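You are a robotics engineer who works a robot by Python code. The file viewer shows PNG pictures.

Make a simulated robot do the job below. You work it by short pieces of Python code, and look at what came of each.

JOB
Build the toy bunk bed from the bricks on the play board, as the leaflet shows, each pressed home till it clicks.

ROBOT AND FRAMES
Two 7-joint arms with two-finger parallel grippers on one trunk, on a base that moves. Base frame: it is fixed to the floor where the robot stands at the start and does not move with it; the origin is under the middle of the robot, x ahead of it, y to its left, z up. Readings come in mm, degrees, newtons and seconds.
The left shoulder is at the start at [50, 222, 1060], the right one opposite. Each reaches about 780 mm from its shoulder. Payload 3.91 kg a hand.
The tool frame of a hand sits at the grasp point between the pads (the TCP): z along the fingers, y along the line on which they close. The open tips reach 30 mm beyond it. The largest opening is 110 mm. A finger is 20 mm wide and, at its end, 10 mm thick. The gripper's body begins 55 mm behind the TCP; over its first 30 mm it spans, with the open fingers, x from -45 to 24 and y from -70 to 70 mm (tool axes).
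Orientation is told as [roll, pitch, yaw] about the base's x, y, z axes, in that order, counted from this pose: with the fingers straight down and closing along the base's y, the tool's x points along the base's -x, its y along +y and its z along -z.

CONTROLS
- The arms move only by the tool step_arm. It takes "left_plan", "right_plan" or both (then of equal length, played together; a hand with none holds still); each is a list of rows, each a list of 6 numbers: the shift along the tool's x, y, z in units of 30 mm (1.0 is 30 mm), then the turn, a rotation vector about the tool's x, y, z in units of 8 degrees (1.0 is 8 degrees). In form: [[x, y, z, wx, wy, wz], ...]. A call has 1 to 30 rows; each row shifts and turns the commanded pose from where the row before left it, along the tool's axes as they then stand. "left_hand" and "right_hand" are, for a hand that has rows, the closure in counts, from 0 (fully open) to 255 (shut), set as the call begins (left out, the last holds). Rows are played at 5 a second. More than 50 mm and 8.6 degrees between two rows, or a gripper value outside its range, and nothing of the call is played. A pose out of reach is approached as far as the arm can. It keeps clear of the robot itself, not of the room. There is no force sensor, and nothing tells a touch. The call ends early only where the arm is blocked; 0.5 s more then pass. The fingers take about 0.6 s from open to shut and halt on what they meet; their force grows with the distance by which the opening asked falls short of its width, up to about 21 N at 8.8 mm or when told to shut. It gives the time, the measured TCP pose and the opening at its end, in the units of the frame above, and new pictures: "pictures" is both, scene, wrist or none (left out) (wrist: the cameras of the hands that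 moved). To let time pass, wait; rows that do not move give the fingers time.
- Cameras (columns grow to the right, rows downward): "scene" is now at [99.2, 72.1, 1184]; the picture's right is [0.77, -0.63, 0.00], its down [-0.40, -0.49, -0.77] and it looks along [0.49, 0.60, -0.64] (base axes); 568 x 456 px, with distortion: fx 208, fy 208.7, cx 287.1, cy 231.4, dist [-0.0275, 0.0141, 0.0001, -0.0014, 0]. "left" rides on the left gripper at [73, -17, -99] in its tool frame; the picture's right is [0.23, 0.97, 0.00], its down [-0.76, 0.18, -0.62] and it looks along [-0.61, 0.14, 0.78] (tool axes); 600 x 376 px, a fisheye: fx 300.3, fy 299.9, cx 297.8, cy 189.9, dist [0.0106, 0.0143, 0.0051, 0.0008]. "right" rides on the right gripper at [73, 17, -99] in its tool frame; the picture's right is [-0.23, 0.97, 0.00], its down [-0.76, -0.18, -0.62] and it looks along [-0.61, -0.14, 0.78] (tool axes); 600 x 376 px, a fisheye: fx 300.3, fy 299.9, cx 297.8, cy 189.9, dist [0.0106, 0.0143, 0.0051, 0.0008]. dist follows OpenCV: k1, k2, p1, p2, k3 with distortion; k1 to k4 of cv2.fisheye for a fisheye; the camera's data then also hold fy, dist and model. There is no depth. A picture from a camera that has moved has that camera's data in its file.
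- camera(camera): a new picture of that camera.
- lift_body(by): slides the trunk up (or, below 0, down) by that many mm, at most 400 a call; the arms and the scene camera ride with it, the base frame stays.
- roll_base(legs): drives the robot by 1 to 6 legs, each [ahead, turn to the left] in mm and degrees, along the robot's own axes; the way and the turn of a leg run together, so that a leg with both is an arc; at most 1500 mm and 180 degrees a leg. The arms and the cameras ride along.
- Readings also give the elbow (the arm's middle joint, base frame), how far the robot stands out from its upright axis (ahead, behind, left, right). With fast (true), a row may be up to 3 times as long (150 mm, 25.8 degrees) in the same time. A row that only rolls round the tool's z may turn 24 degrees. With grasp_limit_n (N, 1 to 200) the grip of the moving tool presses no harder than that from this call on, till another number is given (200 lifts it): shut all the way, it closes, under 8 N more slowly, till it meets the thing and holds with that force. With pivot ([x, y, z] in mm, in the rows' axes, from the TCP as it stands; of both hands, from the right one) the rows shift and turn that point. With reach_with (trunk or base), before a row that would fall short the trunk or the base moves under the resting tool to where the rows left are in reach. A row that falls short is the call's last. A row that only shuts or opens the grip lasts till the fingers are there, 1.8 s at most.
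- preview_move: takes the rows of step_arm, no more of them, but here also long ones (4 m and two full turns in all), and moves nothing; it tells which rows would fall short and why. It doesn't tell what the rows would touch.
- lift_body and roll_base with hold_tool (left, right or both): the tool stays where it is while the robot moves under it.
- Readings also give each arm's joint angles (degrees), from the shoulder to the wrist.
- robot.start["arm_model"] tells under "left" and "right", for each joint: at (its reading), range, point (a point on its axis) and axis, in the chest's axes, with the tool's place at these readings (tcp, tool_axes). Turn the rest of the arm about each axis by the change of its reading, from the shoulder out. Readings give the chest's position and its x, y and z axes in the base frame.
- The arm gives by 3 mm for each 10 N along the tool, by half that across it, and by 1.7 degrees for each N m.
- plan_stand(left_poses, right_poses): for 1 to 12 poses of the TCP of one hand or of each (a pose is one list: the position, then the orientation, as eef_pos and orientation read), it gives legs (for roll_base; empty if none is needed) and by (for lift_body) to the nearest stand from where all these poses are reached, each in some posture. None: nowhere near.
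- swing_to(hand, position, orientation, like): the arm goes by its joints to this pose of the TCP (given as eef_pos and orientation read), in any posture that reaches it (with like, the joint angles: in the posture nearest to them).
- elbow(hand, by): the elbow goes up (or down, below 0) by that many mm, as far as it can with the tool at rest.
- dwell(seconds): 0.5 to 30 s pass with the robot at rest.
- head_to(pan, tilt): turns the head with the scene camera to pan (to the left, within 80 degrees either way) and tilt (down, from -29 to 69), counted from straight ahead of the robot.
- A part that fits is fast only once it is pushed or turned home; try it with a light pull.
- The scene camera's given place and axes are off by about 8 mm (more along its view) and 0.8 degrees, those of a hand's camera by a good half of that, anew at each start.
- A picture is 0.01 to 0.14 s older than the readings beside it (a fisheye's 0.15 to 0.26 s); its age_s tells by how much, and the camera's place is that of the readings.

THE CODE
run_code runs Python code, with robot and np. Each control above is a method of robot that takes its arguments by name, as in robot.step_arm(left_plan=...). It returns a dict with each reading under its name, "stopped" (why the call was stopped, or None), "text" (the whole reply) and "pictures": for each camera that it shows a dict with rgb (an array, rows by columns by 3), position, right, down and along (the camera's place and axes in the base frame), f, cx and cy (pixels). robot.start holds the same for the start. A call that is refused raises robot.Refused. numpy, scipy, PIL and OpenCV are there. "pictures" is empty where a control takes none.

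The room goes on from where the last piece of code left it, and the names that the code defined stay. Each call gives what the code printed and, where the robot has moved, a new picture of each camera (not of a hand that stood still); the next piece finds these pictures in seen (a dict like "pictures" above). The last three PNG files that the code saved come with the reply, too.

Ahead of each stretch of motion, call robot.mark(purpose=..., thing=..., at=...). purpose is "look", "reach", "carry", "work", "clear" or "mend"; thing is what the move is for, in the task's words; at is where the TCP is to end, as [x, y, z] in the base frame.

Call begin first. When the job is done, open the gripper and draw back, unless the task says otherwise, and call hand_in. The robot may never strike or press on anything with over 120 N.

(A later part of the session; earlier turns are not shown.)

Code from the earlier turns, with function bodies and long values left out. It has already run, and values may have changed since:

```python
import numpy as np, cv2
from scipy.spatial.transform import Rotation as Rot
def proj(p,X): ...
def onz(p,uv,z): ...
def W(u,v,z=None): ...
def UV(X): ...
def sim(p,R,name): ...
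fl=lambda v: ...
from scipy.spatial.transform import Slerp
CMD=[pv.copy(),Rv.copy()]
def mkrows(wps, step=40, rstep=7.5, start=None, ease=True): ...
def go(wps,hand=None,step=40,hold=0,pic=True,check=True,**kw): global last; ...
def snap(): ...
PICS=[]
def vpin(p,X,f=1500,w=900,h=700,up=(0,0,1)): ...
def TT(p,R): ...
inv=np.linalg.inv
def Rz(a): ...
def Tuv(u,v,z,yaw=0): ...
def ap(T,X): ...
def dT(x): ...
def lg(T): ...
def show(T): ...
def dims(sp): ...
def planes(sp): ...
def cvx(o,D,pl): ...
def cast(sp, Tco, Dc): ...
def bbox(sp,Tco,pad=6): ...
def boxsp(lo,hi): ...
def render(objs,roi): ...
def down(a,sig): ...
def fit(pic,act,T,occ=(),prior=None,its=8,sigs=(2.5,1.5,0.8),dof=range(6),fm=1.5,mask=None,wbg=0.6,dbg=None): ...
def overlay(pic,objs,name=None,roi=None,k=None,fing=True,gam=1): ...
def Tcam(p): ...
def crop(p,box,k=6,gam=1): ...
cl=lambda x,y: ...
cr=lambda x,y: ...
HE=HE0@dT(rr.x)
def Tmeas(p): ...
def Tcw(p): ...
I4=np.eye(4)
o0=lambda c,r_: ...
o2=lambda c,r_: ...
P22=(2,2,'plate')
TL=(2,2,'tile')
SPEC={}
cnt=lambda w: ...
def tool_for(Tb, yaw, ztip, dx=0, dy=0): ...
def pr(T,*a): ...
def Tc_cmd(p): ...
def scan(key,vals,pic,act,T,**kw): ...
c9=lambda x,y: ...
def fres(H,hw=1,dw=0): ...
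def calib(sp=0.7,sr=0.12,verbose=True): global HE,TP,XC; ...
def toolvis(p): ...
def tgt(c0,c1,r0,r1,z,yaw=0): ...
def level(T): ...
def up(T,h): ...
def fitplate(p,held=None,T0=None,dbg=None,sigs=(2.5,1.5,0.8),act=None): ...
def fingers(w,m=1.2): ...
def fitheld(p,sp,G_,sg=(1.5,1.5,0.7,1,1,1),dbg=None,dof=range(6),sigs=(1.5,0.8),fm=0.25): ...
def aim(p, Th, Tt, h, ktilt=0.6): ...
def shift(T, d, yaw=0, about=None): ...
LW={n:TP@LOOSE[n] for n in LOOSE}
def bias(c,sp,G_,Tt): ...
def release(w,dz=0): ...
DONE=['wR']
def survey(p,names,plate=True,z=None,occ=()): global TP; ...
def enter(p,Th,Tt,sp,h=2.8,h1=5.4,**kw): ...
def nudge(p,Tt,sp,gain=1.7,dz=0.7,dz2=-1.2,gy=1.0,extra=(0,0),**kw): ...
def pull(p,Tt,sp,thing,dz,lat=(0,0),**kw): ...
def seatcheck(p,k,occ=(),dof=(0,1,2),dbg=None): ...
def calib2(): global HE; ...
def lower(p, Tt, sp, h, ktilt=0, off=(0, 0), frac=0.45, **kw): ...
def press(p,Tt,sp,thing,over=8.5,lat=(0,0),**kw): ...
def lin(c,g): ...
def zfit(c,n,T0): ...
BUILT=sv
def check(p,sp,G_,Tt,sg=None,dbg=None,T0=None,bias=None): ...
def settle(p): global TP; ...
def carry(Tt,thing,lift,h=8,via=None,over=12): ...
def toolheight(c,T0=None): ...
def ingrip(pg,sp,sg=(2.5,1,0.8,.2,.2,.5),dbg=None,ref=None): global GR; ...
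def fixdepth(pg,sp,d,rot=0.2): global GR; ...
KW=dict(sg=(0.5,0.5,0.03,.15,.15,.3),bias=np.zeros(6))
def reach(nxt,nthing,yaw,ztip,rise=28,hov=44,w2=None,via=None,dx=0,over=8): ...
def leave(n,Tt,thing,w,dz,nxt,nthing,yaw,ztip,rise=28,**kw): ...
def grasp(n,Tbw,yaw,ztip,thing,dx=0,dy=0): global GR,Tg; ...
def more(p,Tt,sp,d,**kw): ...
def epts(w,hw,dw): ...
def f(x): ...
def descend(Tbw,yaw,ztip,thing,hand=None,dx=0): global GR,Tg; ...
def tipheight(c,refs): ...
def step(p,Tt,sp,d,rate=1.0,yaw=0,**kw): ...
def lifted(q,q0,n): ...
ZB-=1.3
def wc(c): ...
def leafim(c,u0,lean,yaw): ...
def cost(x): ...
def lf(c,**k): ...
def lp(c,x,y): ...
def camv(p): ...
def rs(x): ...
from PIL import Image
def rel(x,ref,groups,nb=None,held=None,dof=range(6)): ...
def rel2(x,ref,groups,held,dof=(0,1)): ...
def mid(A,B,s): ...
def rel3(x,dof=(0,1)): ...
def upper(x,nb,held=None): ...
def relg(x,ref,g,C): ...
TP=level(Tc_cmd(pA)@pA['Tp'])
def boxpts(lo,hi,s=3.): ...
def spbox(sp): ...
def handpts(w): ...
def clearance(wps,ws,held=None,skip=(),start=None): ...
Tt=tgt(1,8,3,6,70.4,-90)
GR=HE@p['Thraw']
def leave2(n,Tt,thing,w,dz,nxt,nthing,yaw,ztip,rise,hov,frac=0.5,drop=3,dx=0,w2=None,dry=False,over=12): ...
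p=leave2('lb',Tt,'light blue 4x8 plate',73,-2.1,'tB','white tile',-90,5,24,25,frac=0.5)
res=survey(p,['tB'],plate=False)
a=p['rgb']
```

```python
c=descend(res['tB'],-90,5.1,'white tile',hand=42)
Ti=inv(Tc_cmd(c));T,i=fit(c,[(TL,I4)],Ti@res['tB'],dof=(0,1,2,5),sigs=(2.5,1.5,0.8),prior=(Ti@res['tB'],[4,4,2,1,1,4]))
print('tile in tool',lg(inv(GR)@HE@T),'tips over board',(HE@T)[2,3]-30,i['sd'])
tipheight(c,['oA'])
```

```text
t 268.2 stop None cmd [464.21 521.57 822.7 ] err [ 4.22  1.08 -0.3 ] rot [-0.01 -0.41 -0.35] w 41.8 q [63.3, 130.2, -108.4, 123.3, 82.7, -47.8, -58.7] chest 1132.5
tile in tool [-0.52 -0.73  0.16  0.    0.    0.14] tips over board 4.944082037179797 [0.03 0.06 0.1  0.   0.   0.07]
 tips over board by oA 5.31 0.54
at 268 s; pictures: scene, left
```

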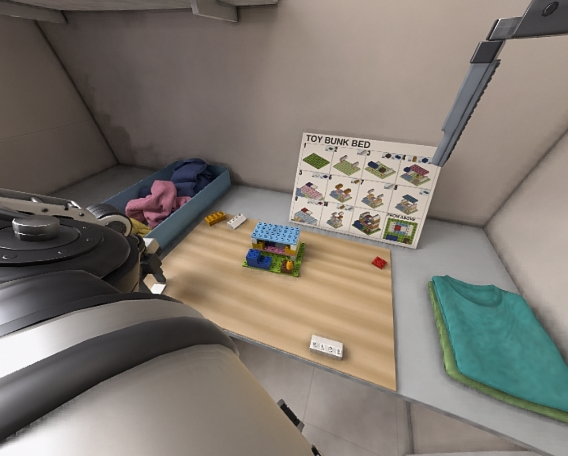

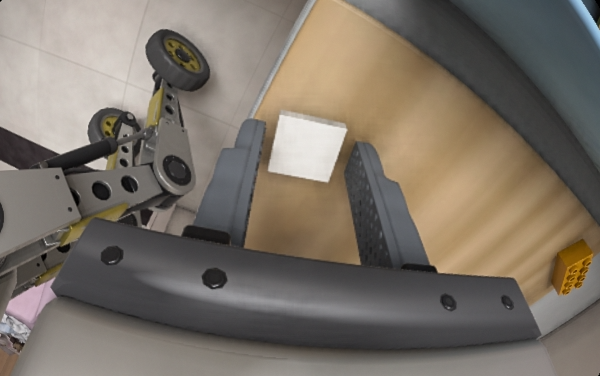

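```python
GR=HE@T;GR[1,3]=0
pg=go([],hand=255,hold=2)
ingrip(pg,TL,sg=(1,1,0.8,.2,.2,.5),dbg='b.png',ref=['oA'])
Tt=tgt(5,6,4,5,76.8,0)
Tpl=TP@Tt@inv(GR);T0=TT(*CMD)
V=mid(T0,Tpl,0.45);V[:3,:3]=Rz(-5)@T0[:3,:3];V[2,3]=Tpl[2,3]+16
wps=[pr(up(T0,8),4),pr(up(T0,30),15),pr(V,32),pr(up(Tpl,16),32),pr(up(Tpl,11),11),pr(up(Tpl,8),1.5)]
clearance(wps,[31],(TL,GR),skip=('tB',))
```

```text
t 269.2 stop None cmd [464.21 521.57 822.7 ] err [ 4.22  1.08 -0.3 ] rot [-0.01 -0.41 -0.35] w 31.0 q [63.3, 130.2, -108.4, 123.3, 82.7, -47.8, -58.7] chest 1132.5
 held vs expected [ 0.06 -0.17 -0.49 -0.11  0.03  0.01] sd [0.08 0.14 0.23 0.17 0.18 0.15] rms 3.38
 in tool [-0.9   0.06 35.43]
 TCP over board by oA 35.99 0.57
  leg to [464. 522. 831.] clear (1000000000.0,)
  leg to [464. 522. 853.] clear (1000000000.0,)
  leg to [563. 403. 914.] clear (np.float64(73.1), 'built6', np.float64(1.0))
  leg to [684. 258. 914.] clear (np.float64(11.6), 'built14', np.float64(1.0))
  leg to [684. 258. 909.] clear (np.float64(6.6), 'built14', np.float64(1.0))
  leg to [684. 258. 906.] clear (np.float64(3.6), 'built14', np.float64(1.0))
at 269 s; pictures: scene, left, b.png
```

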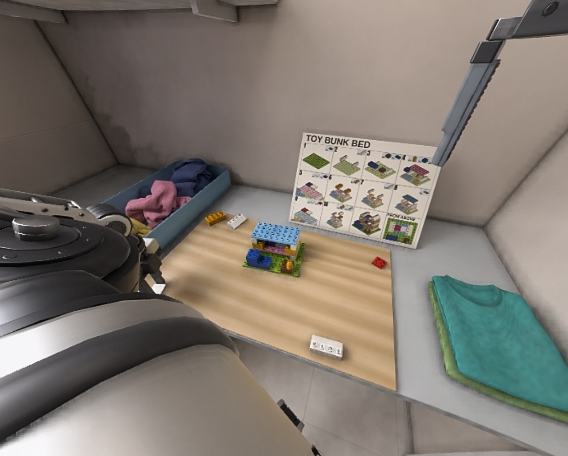

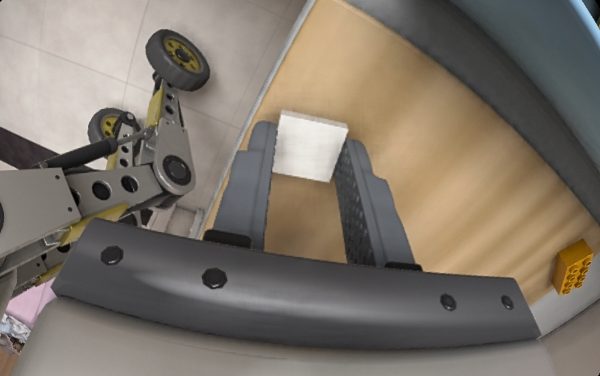

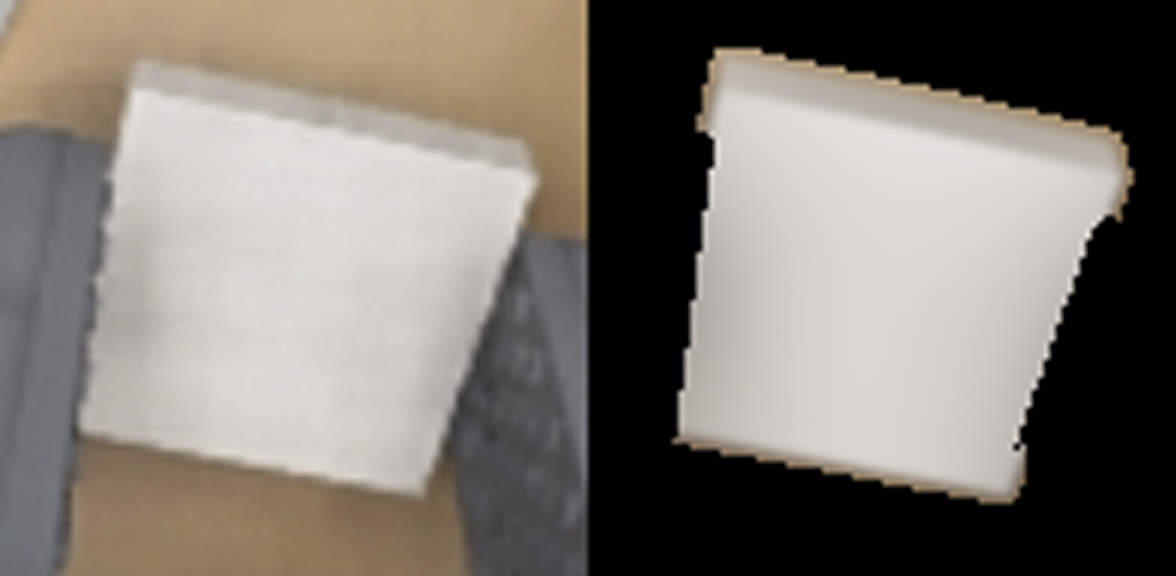

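```python
fixdepth(pg,TL,35.2)
Tpl=TP@Tt@inv(GR)
wps=[pr(up(T0,8),4),pr(up(T0,30),15),pr(V,30),pr(up(Tpl,16),30),pr(up(Tpl,11),11),pr(up(Tpl,8),1.5)]
robot.mark(purpose='carry',thing='white tile',at=fl(Tpl[:3,3]))
p=go(wps,hold=3)
Th=check(p,TL,GR,Tt,**KW)
overlay(p,[(sp,p['Tp']@L_) for sp,L_ in BUILT]+[(TL,Th)],'a.png',(100,0,500,280),3)
```

```text
held vs expected [-0.02  0.   -0.    0.03  0.03 -0.  ] sd [0.06 0.03 0.02 0.12 0.18 0.14] rms 3.39
 in tool [-0.77  0.   35.2 ]
t 273.9 stop None cmd [684.22 258.37 905.57] err [ 3.19 -0.96  0.93] rot [ 0.04 -0.44 -0.32] w 31.0 q [65.4, 72.0, -67.4, 105.5, 82.1, -90.8, -29.8] chest 1133.0
 plate fit sd [0.03 0.05 0.04 0.03 0.03 0.02] rms 7.7 | tool vis-cmd [-0.08  0.79 -0.47] [-0.07 -0.48 -0.19]
 held vs expected [ 0.13 -0.09 -0.01  0.15  0.04 -0.05] sd [0.05 0.03 0.03 0.12 0.14 0.13] rms 3.39
 PART vs SEAT [ 0.39  0.99  7.52  0.05 -0.44 -0.24]
at 274 s; pictures: scene, left, a.png
```

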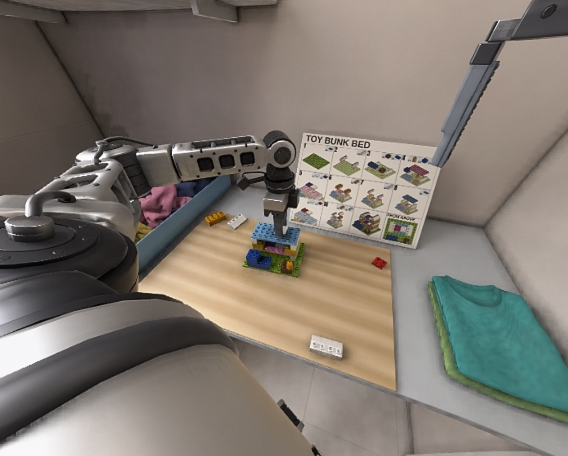

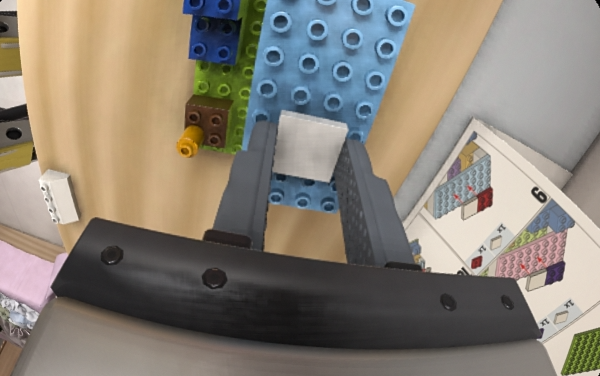

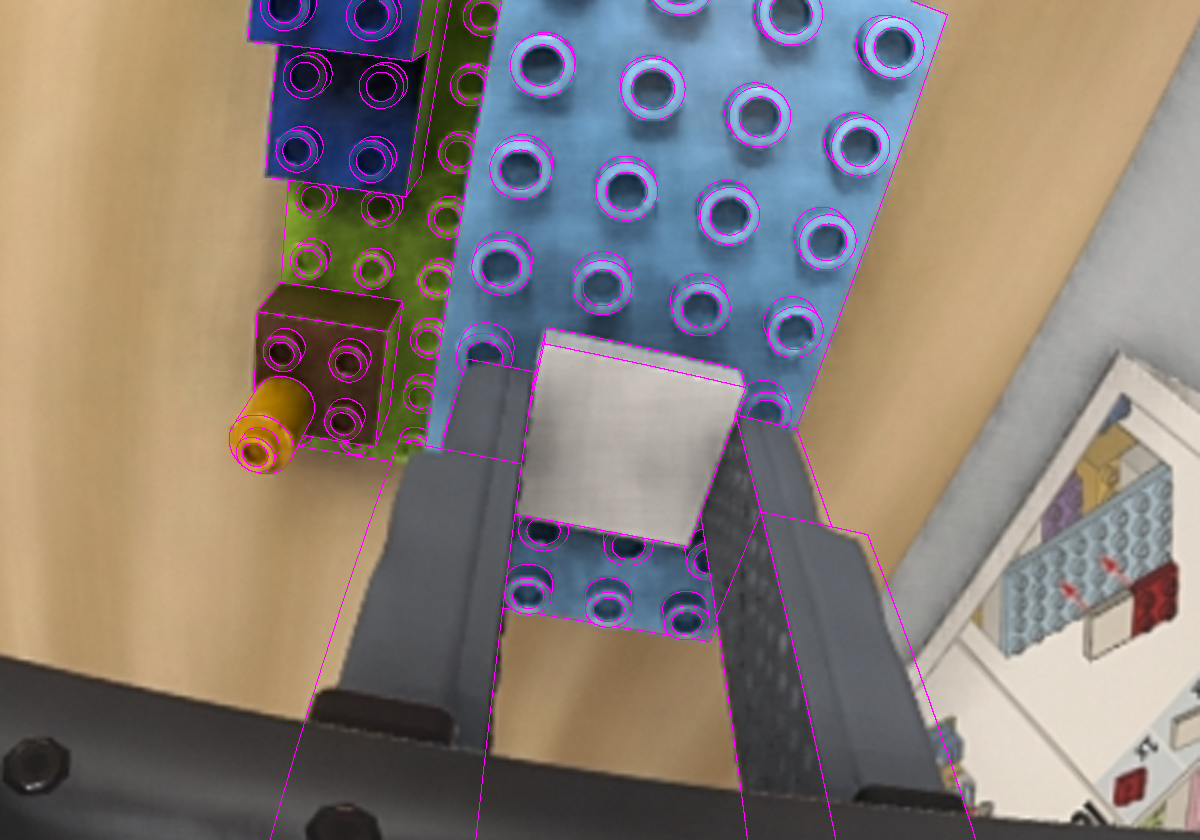

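```python
p=lower(p,Tt,TL,2.8,frac=0.4,**KW)
```

```text
t 275.2 stop None cmd [683.87 257.36 900.85] err [3.08 0.72 1.45] rot [-0.06 -0.54 -0.26] w 31.0 q [64.9, 71.8, -67.6, 105.6, 81.7, -90.3, -29.1] chest 1133.0
 plate fit sd [0.03 0.04 0.04 0.03 0.03 0.02] rms 7.36 | tool vis-cmd [-0.67  0.74  0.3 ] [-0.07 -0.5   0.05]
 held vs expected [ 0.07 -0.05 -0.01  0.06  0.04 -0.04] sd [0.05 0.03 0.03 0.12 0.14 0.13] rms 3.36
 PART vs SEAT [-0.65  0.03  3.57 -0.03 -0.46  0.25]
at 275 s; pictures: scene, left
```

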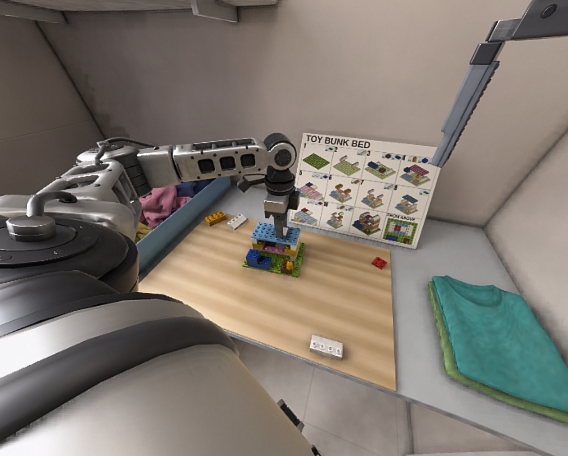

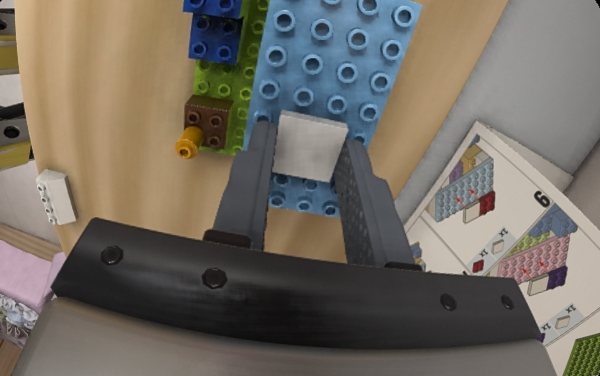

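```python
p=step(p,Tt,TL,[0.8,0,0.0],1.0,**KW)
```

```text
t 276.1 stop None cmd [684.67 257.4  900.85] err [2.37 0.63 1.65] rot [-0.06 -0.54 -0.26] w 31.0 q [65.0, 71.8, -67.6, 105.6, 81.7, -90.3, -29.1] chest 1133.0
 plate fit sd [0.03 0.04 0.04 0.03 0.03 0.02] rms 7.72 | tool vis-cmd [-1.43  0.61  0.42] [-0.08 -0.5   0.06]
 held vs expected [ 0.08 -0.06 -0.01  0.06  0.04 -0.02] sd [0.05 0.03 0.03 0.12 0.14 0.13] rms 3.51
 PART vs SEAT [-0.61 -0.07  3.7  -0.05 -0.45  0.28]
at 276 s; pictures: scene
```

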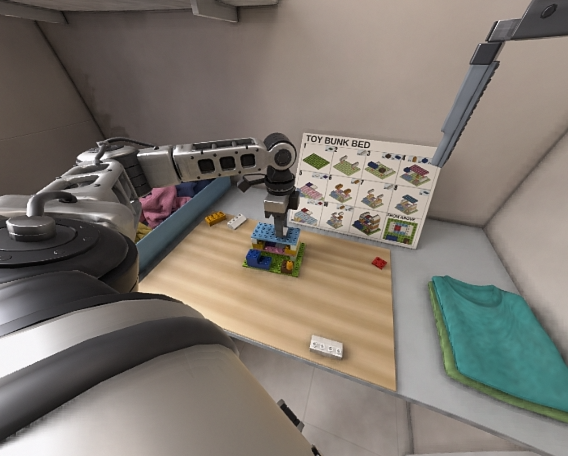

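```python
p=step(p,Tt,TL,[0.6,0,0.0],1.0,**KW)
```

```text
t 277.0 stop None cmd [685.27 257.44 900.85] err [ 2.14 -0.25  2.85] rot [-0.06 -0.54 -0.26] w 31.0 q [65.0, 71.7, -67.5, 105.4, 81.7, -90.3, -29.3] chest 1133.0
 plate fit sd [0.03 0.04 0.04 0.03 0.03 0.02] rms 7.18 | tool vis-cmd [-1.    0.94  0.42] [-0.09 -0.47  0.05]
 held vs expected [ 0.12 -0.05 -0.01  0.06  0.04 -0.05] sd [0.05 0.03 0.03 0.12 0.14 0.13] rms 3.2
 PART vs SEAT [ 0.46  0.22  3.7  -0.06 -0.43  0.24]
at 277 s; pictures: scene
```

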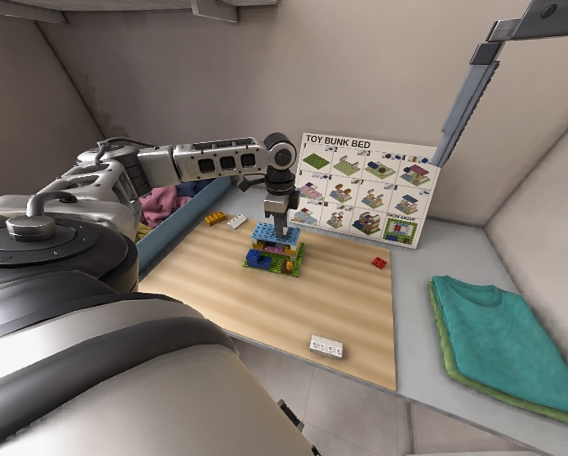

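```python
p=step(p,Tt,TL,[0,-0.35,-1.2],1.2,**KW)
```

```text
t 278.1 stop None cmd [685.29 257.09 899.65] err [ 1.59 -0.76  1.95] rot [ 0.04 -0.54 -0.26] w 31.0 q [64.9, 71.5, -67.6, 105.2, 81.5, -90.3, -29.2] chest 1133.0
 plate fit sd [0.03 0.04 0.04 0.03 0.03 0.02] rms 7.0 | tool vis-cmd [-1.24  0.71  0.56] [-0.02 -0.46 -0.06]
 held vs expected [ 0.14 -0.06 -0.01  0.04  0.04 -0.07] sd [0.05 0.03 0.03 0.12 0.14 0.13] rms 3.14
 PART vs SEAT [ 0.23 -0.3   2.63 -0.   -0.42  0.11]
at 278 s; pictures: scene
```

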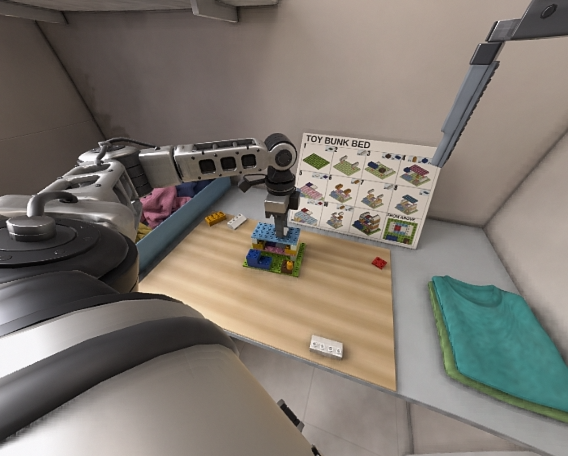

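```python
p=press(p,Tt,TL,'white tile',8.6,**KW);pp=p
```

```text
t 279.8 stop None cmd [685.29 257.09 888.41] err [ 2.63 -1.15 10.69] rot [-0.17 -0.35 -0.16] w 31.0 q [64.4, 71.3, -67.6, 104.5, 81.6, -89.9, -29.7] chest 1133.1
 plate fit sd [0.03 0.04 0.04 0.03 0.02 0.02] rms 7.23 | tool vis-cmd [-1.08  0.83  8.8 ] [-0.24 -0.18 -0.07]
 held vs expected [ 0.07 -0.02 -0.01  0.05  0.03  0.03] sd [0.06 0.03 0.03 0.11 0.14 0.13] rms 3.33
 PART vs SEAT [ 0.15 -0.27 -0.36 -0.2  -0.14  0.2 ]
 force about 27 N
at 280 s; pictures: scene, left
```

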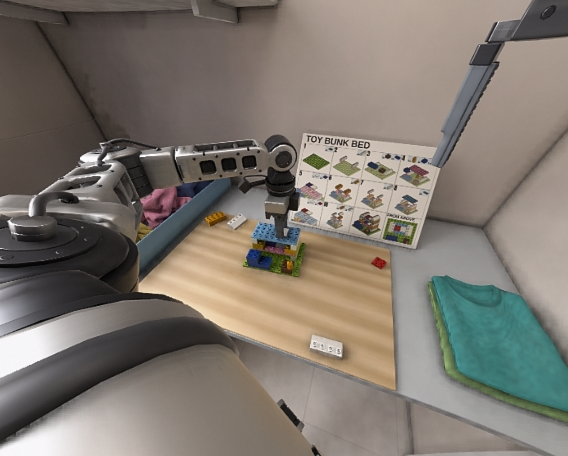

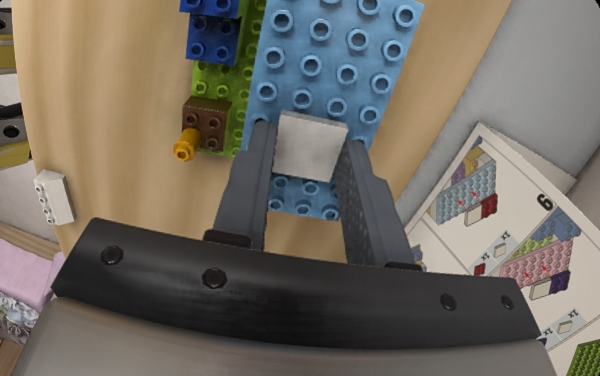

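```python
p,Th=pull(p,Tt,TL,'white tile',p['defl']+1.7,**KW)
print(show(LW['red']))
leave2('tB',Tt,'white tile',42,-1.0,'red','red 2x2 plate',-90,5,16,26,frac=0.45,dry=True)
```

```text
t 281.1 stop None cmd [685.29 257.09 898.35] err [ 2.84 -0.25  2.75] rot [-0.27 -0.36 -0.16] w 31.0 q [64.5, 71.5, -67.4, 105.0, 81.8, -90.1, -29.5] chest 1133.1
 plate fit sd [0.03 0.04 0.04 0.03 0.02 0.02] rms 7.15 | tool vis-cmd [-1.03  0.83 -1.14] [-0.21 -0.06 -0.09]
 held vs expected [ 0.09 -0.02 -0.01  0.06  0.04  0.02] sd [0.05 0.03 0.03 0.11 0.14 0.13] rms 3.26
 PART vs SEAT [ 0.13 -0.26 -0.35 -0.16 -0.02  0.17]
 plate lifted [ 0.86 -0.49  1.21  0.21  0.05  0.09]
[721.25 -28.74 785.56   0.     0.   -30.18]
  leg to [685. 257. 913.] clear (np.float64(0.5), 'built14', np.float64(0.0))
  leg to [701. 128. 910.] clear (np.float64(14.1), 'built15', np.float64(0.21))
  leg to [721. -29. 854.] clear (np.float64(27.7), 'red', np.float64(1.0))
  leg to [721. -29. 845.] clear (np.float64(18.9), 'red', np.float64(1.0))
  leg to [721. -29. 842.] clear (np.float64(16.0), 'red', np.float64(1.0))
at 281 s; pictures: scene
```

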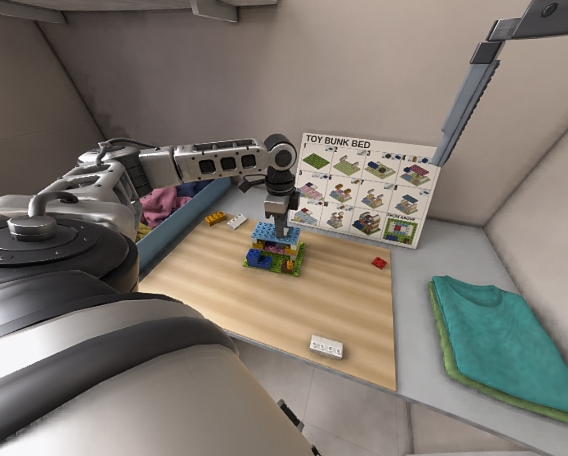

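```python
settle(p)
CMD[1]=Rot.from_rotvec(np.radians(W(0,-0.3,0))).as_matrix()@CMD[1]
p=leave2('tB',Tt,'white tile',42,-0.8,'red','red 2x2 plate',-90,5,16,26,frac=0.45)
res=survey(p,['red'],plate=False)
```

```text
t 281.4 stop None cmd [685.29 257.09 897.55] err [ 3.02 -0.12  3.55] rot [-0.27 -0.06 -0.16] w 31.0 q [64.5, 71.5, -67.4, 105.0, 81.7, -90.0, -29.5] chest 1133.1
t 282.0 stop None cmd [685.29 257.09 897.55] err [ 3.06 -0.03  3.35] rot [-0.16 -0.15  0.04] w 42.0 q [64.5, 71.5, -67.4, 104.9, 81.7, -90.0, -29.5] chest 1133.2
t 285.3 stop None cmd [721.25 -28.74 841.56] err [ 1.25 -1.44  1.44] rot [ 0.07 -0.27 -0.12] w 42.0 q [73.1, 16.3, -77.1, 57.2, 71.9, -87.7, -55.4] chest 1132.1
  red [725.36 -23.58 791.85 -28.16] [0.08 0.21 0.48 0.26] 7.5 was [721.25 -28.74 -30.18]
 board z 791.85 -> red [725.53 -23.12 791.85  -0.    -0.   -28.52]
at 285 s; pictures: scene, left, a.png
```

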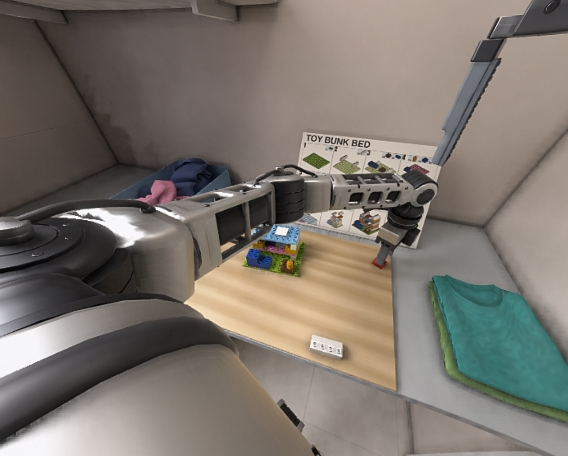

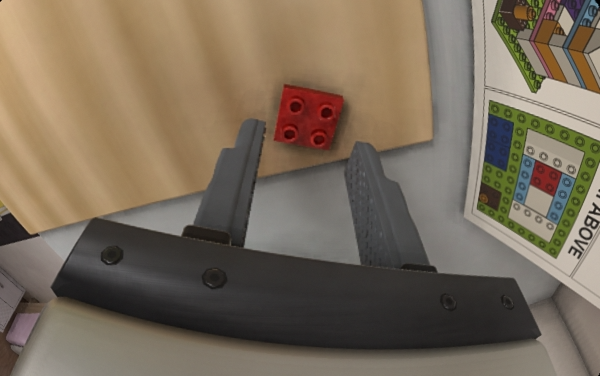

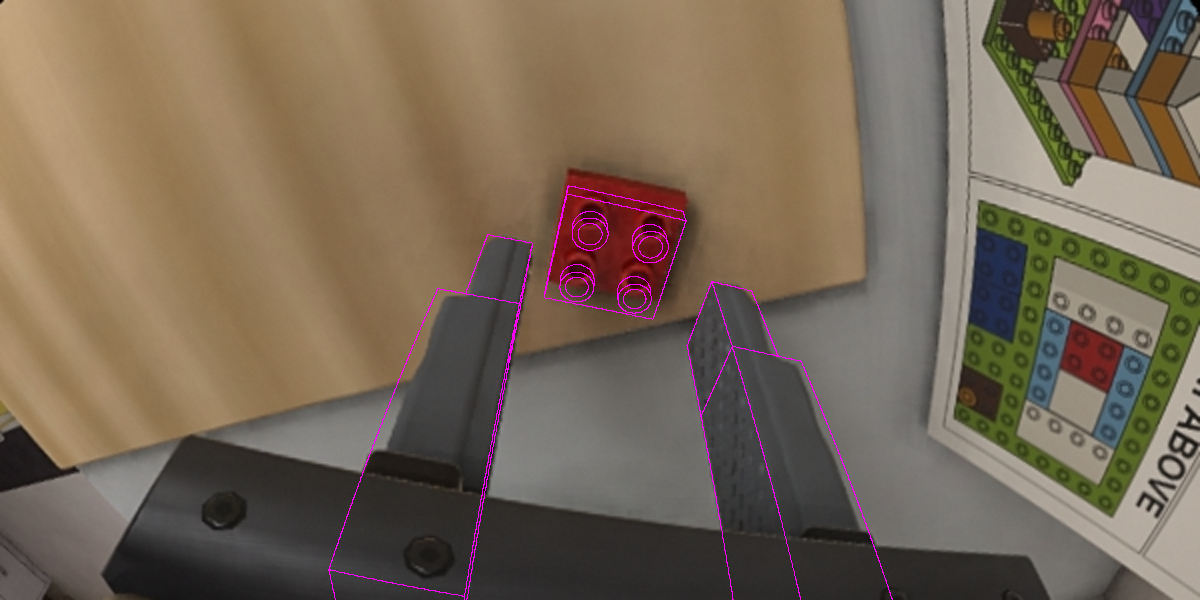

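```python
cv_=camv(p)
X=np.array(onz(cv_,np.array([[295,106],[327,112],[290,133],[319,140.]]),ZB+10.8));c0=X.mean(0);print(UV(c0))
LW['red']=Tuv(UV(c0)[0],UV(c0)[1],ZB,-29)
res=survey(p,['red'],plate=False)
overlay(p,[(P22,inv(Tc_cmd(p))@res['red'])],'a.png',(250,60,370,180),8)
```

```text
[723.82 -23.32 796.36]
  red [723.34 -23.44 785.55 -28.79] [0.05 0.13 0.28 0.12] 4.26 was [723.82 -23.32 -29.  ]
 board z 785.55 -> red [723.34 -23.43 785.55  -0.     0.   -28.79]
at 285 s; pictures: a.png
```

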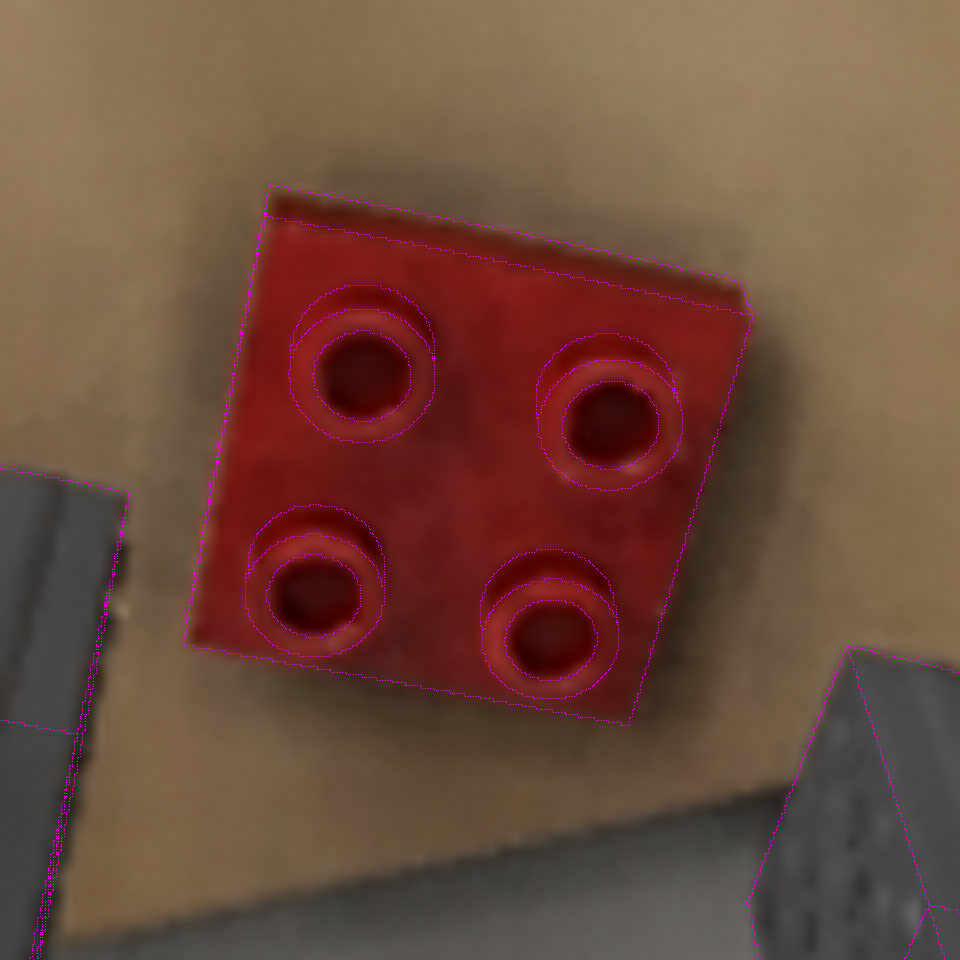

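```python
def ownz(x,n,T0=None):
    Ti=inv(Tc_cmd(x));T0=LW[n] if T0 is None else T0
    T,i=fit(x,[(SPEC[n],I4)],Ti@T0,dof=(0,1,2,5),sigs=(2.5,1.5,0.8),prior=(Ti@T0,[4,4,2,1,1,4]))
    print(n,'own: tips over board',round((HE@T)[2,3]-30,2),i['sd'][2].round(2),'in tool',(HE@T)[:3,3].round(2));return T
for k in (70,71,72):
    x=PICS[k];Ti=inv(Tc_cmd(x));ownz(x,'purple')
    try:
        TPo=Tuv(665,271.5,ZB,3.2)
        T,i=fit(x,BUILT[:9],Ti@TPo,sigs=(2.5,1.5,0.8),its=7,prior=(Ti@TPo,[5,5,3,0.15,0.15,3]));print('  by plate',(inv(T)@inv(HE))[2,3]-30,i['sd'][2])
    except Exception as e: print(k,e)
c=descend(res['red'],-90,5.4,'red 2x2 plate')
T=ownz(c,'red')
```

```text
purple own: tips over board 28.07 0.3 in tool [-0.32 -1.46 58.07]
70 zero-size array to reduction operation minimum which has no identity
purple own: tips over board 4.5 0.2 in tool [-0.53 -0.01 34.5 ]
71 zero-size array to reduction operation minimum which has no identity
purple own: tips over board 6.36 0.25 in tool [-0.94  0.39 36.36]
72 zero-size array to reduction operation minimum which has no identity
t 287.0 stop None cmd [723.34 -23.43 820.95] err [ 1.6  -0.81  3.55] rot [-0.06 -0.31 -0.11] w 42.0 q [71.3, 16.5, -77.3, 56.0, 71.0, -85.7, -55.3] chest 1132.1
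red own: tips over board 8.23 0.22 in tool [-1.27  0.02 38.23]
at 287 s; pictures: scene, left
```

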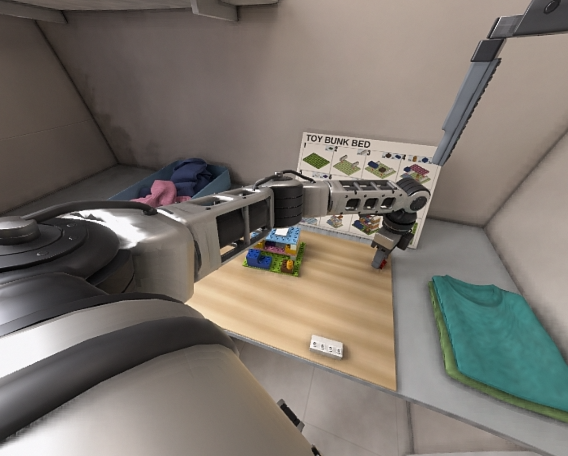

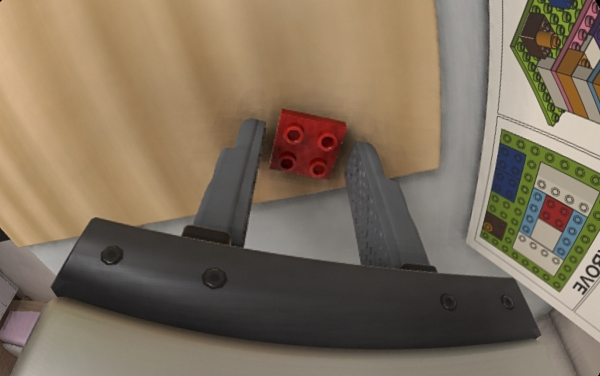

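```python
c=go([pr(up(TT(*CMD),-2.6),1.3)],hold=3)
T=ownz(c,'red')
overlay(c,[(P22,T)],'a.png',(250,80,370,200),8)
```

```text
t 288.1 stop None cmd [723.34 -23.43 818.35] err [ 0.79 -0.2   3.35] rot [-0.06 -0.31 -0.11] w 42.0 q [71.1, 16.4, -77.3, 55.7, 70.9, -85.4, -55.5] chest 1132.1
red own: tips over board 4.91 0.2 in tool [-1.35 -0.15 34.91]
at 288 s; pictures: scene, left, a.png
```

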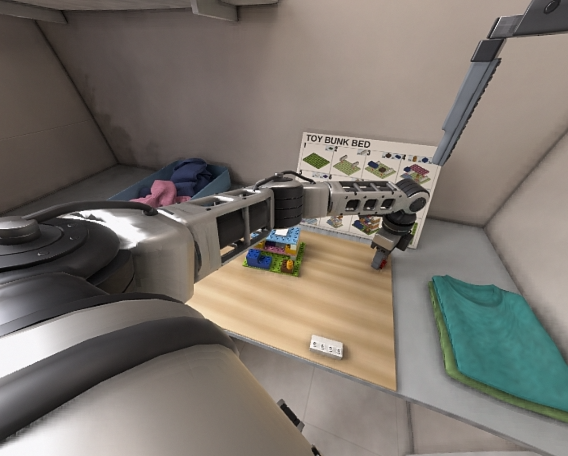

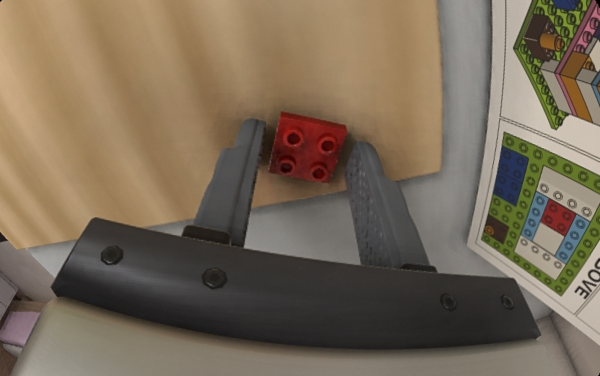

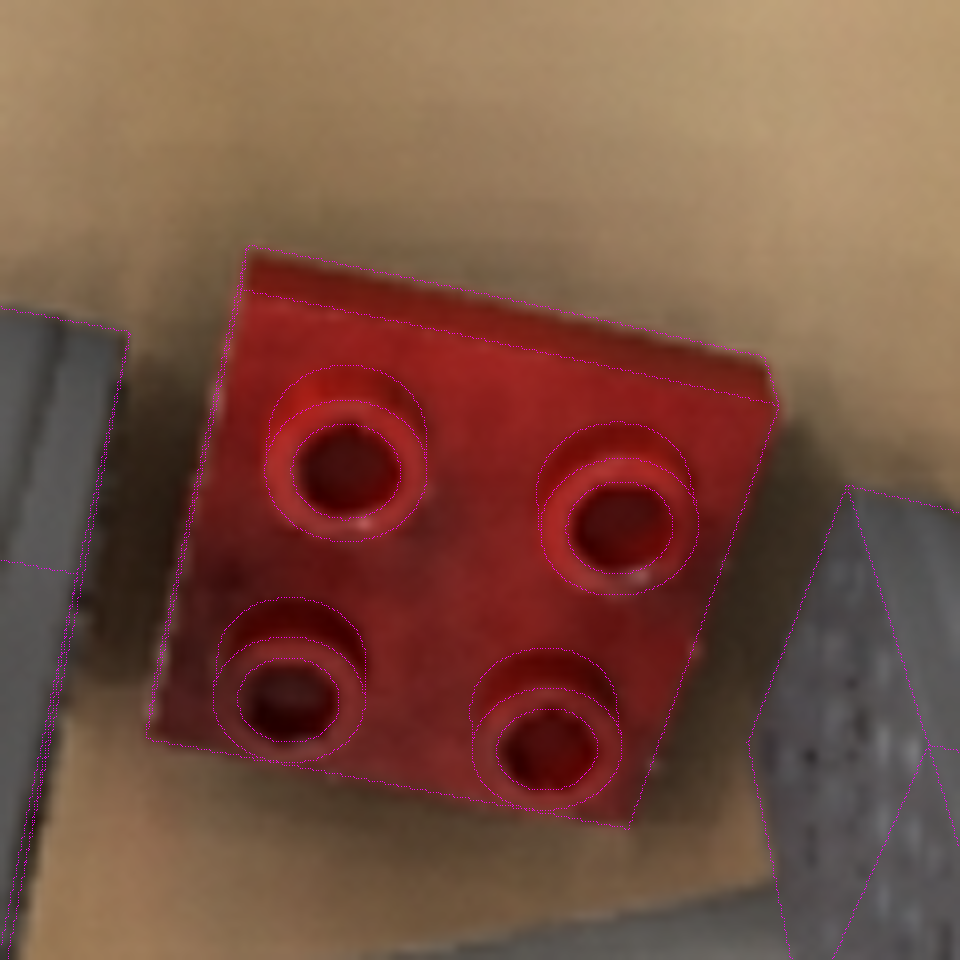

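```python
GR=HE@T;GR[1,3]=0
pg=go([],hand=255,hold=2)
ingrip(pg,P22,sg=(1,1,0.8,.2,.2,.5),dbg='b.png')
ownz(pg,'red')
Tt=tgt(3,4,4,5,76.8,0)
Tpl=TP@Tt@inv(GR);T0=TT(*CMD)
V=mid(T0,Tpl,0.45);V[:3,:3]=Rz(14)@T0[:3,:3];V[2,3]=Tpl[2,3]+18
wps=[pr(up(T0,8),4),pr(up(T0,30),15),pr(V,30),pr(up(Tpl,18),30),pr(up(Tpl,13),11),pr(up(Tpl,10),1.5)]
clearance(wps,[31],(P22,GR),skip=('red',))
```

```text
t 288.9 stop None cmd [723.34 -23.43 818.35] err [ 0.66 -0.24  3.35] rot [-0.06 -0.31 -0.11] w 31.0 q [71.1, 16.4, -77.3, 55.7, 70.9, -85.4, -55.5] chest 1132.1
 held vs expected [ 0.02 -0.58 -1.28 -0.04 -0.   -0.28] sd [0.07 0.16 0.28 0.18 0.19 0.17] rms 4.24
 in tool [-1.94  0.02 36.19]
red own: tips over board 6.16 0.29 in tool [-1.91  0.04 36.16]
  leg to [723. -23. 826.] clear (1000000000.0,)
  leg to [723. -23. 848.] clear (1000000000.0,)
  leg to [705. 118. 917.] clear (np.float64(75.0), 'built14', np.float64(1.0))
  leg to [683. 291. 917.] clear (np.float64(11.6), 'built15', np.float64(0.9))
  leg to [683. 291. 912.] clear (np.float64(6.6), 'built15', np.float64(1.0))
  leg to [683. 291. 909.] clear (np.float64(3.6), 'built15', np.float64(1.0))
at 289 s; pictures: scene, left, b.png
```

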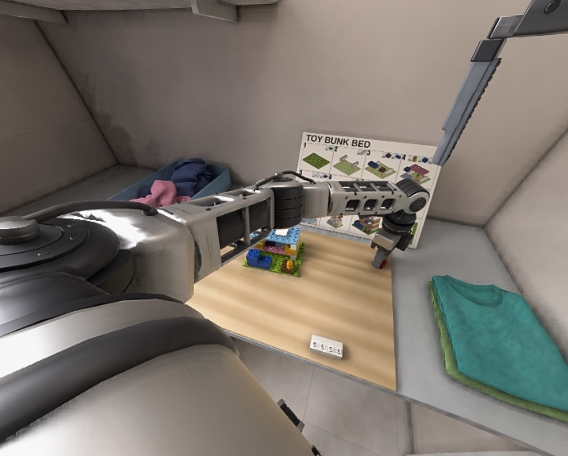

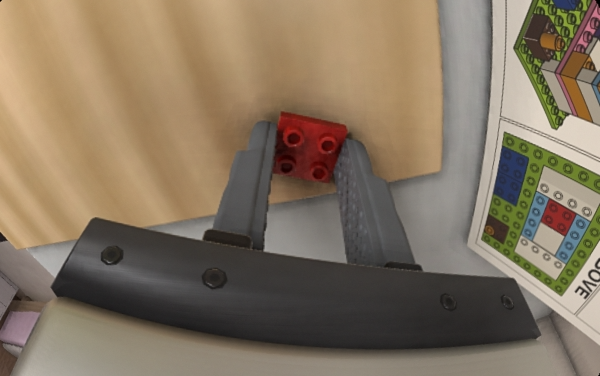

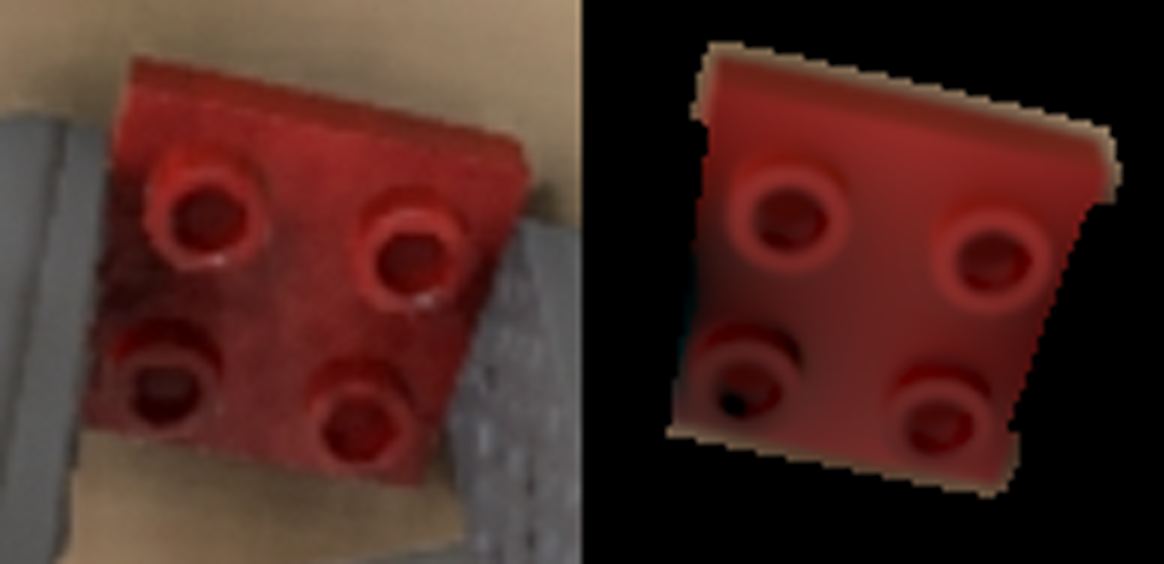

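```python
dpur=(HE@PICS[73]['Thraw'])[2,3];print(dpur)
fixdepth(pg,P22,dpur-0.15)
Tpl=TP@Tt@inv(GR)
wps=[pr(up(T0,8),4),pr(up(T0,30),15),pr(V,30),pr(up(Tpl,18),30),pr(up(Tpl,13),11),pr(up(Tpl,10),1.5)]
robot.mark(purpose='carry',thing='red 2x2 plate',at=fl(Tpl[:3,3]))
p=go(wps,hold=3)
Th=check(p,P22,GR,Tt,**KW)
overlay(p,[(sp,p['Tp']@L_) for sp,L_ in BUILT]+[(P22,Th)],'a.png',(100,0,500,280),3)
```

```text
35.565693242938536
 held vs expected [ 0.   -0.03 -0.    0.    0.04 -0.08] sd [0.05 0.05 0.02 0.18 0.19 0.17] rms 4.22
 in tool [-1.54 -0.1  35.42]
t 293.4 stop None cmd [683.37 290.71 907.78] err [2.   1.07 3.02] rot [-0.04  0.13 -0.24] w 31.0 q [64.7, 77.2, -67.2, 105.9, 84.2, -89.6, -33.8] chest 1133.4
 plate fit sd [0.03 0.03 0.05 0.02 0.02 0.02] rms 8.06 | tool vis-cmd [-1.14  0.24  0.83] [ 0.02  0.11 -0.14]
 held vs expected [ 0.23 -0.09 -0.   -0.05  0.04  0.17] sd [0.04 0.04 0.03 0.14 0.14 0.14] rms 5.29
 PART vs SEAT [-0.96  0.58 10.83 -0.02  0.15  0.03]
at 293 s; pictures: scene, left, a.png
```

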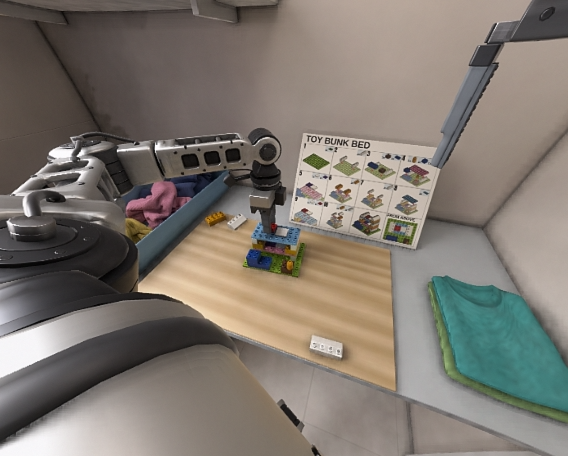

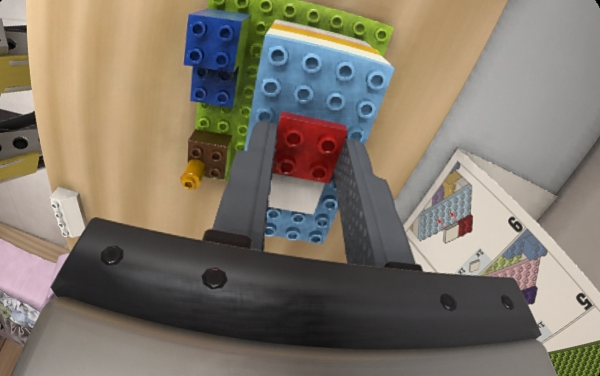

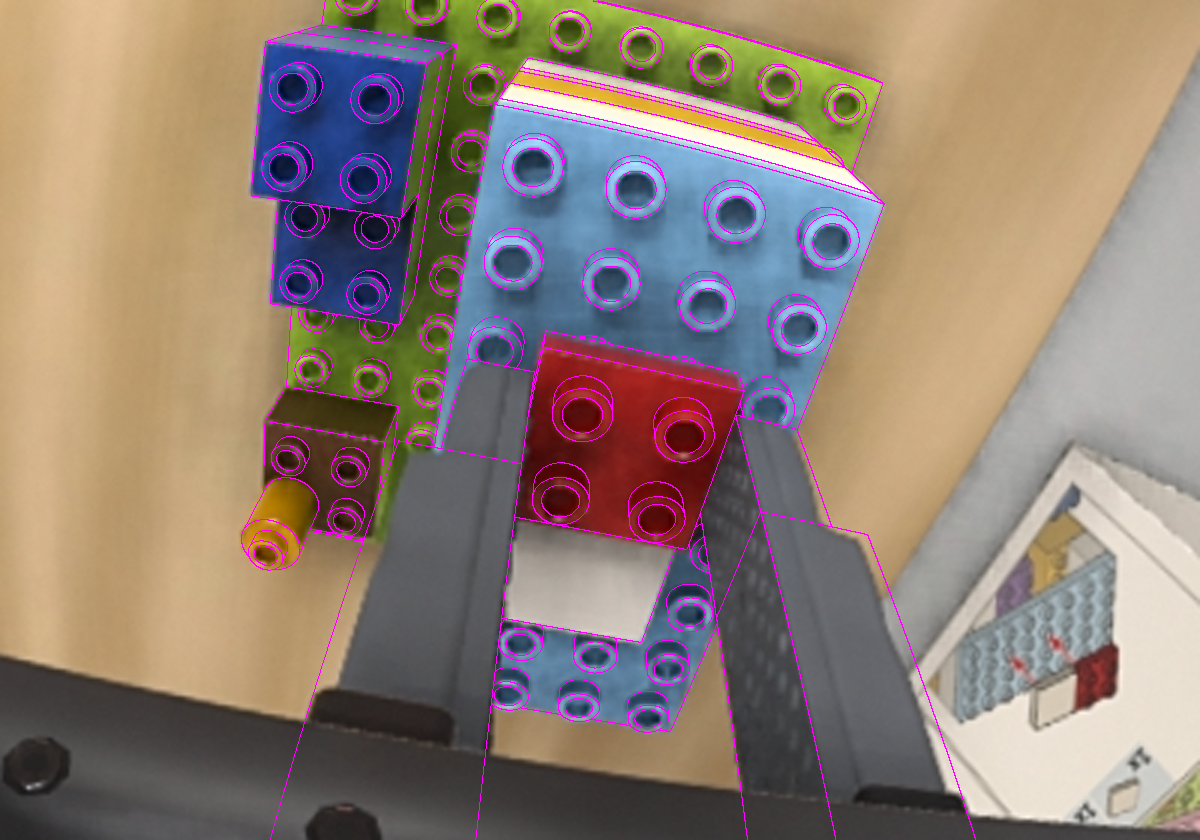

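```python
p=lower(p,Tt,P22,2.7,frac=0.4,off=(0.25,0.1),**KW)
```

```text
t 295.3 stop None cmd [684.62 290.3  899.65] err [ 1.84 -0.16  2.55] rot [-0.04  0.13 -0.21] w 31.0 q [63.9, 76.7, -67.6, 105.2, 83.5, -88.6, -33.9] chest 1133.4
 plate fit sd [0.03 0.03 0.04 0.02 0.02 0.01] rms 7.3 | tool vis-cmd [-1.18 -0.12  0.97] [-0.01  0.08 -0.07]
 held vs expected [ 0.21 -0.11  0.   -0.11  0.04  0.16] sd [0.04 0.04 0.03 0.14 0.14 0.14] rms 4.7
 PART vs SEAT [ 0.2  -0.29  2.84 -0.11  0.12  0.06]
at 295 s; pictures: scene, left
```

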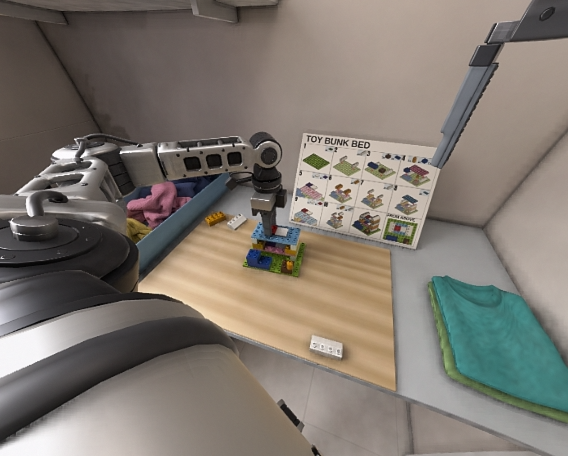

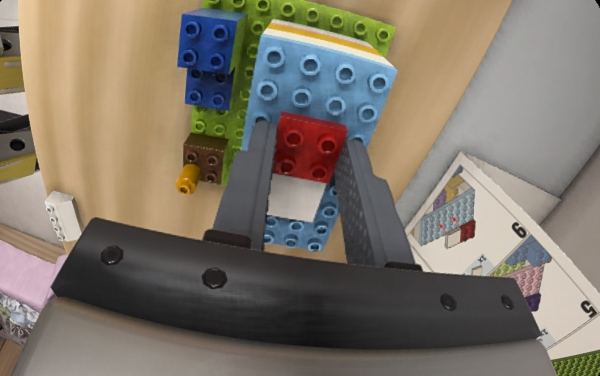

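```python
p=press(p,Tt,P22,'red 2x2 plate',8.6,**KW);pp=p
```

```text
t 297.0 stop None cmd [684.62 290.3  888.21] err [ 2.38 -0.43 10.79] rot [-0.03 -0.16 -0.31] w 31.0 q [63.3, 76.5, -67.7, 104.8, 83.1, -87.9, -34.1] chest 1133.3
 plate fit sd [0.02 0.03 0.04 0.02 0.02 0.01] rms 6.4 | tool vis-cmd [-1.24 -0.11  8.99] [-0.   -0.07 -0.08]
 held vs expected [ 0.19 -0.1   0.   -0.12  0.02  0.14] sd [0.04 0.04 0.03 0.14 0.14 0.14] rms 4.41
 PART vs SEAT [ 0.21 -0.27 -0.57 -0.13 -0.05  0.03]
 force about 27 N
at 297 s; pictures: scene, left
```

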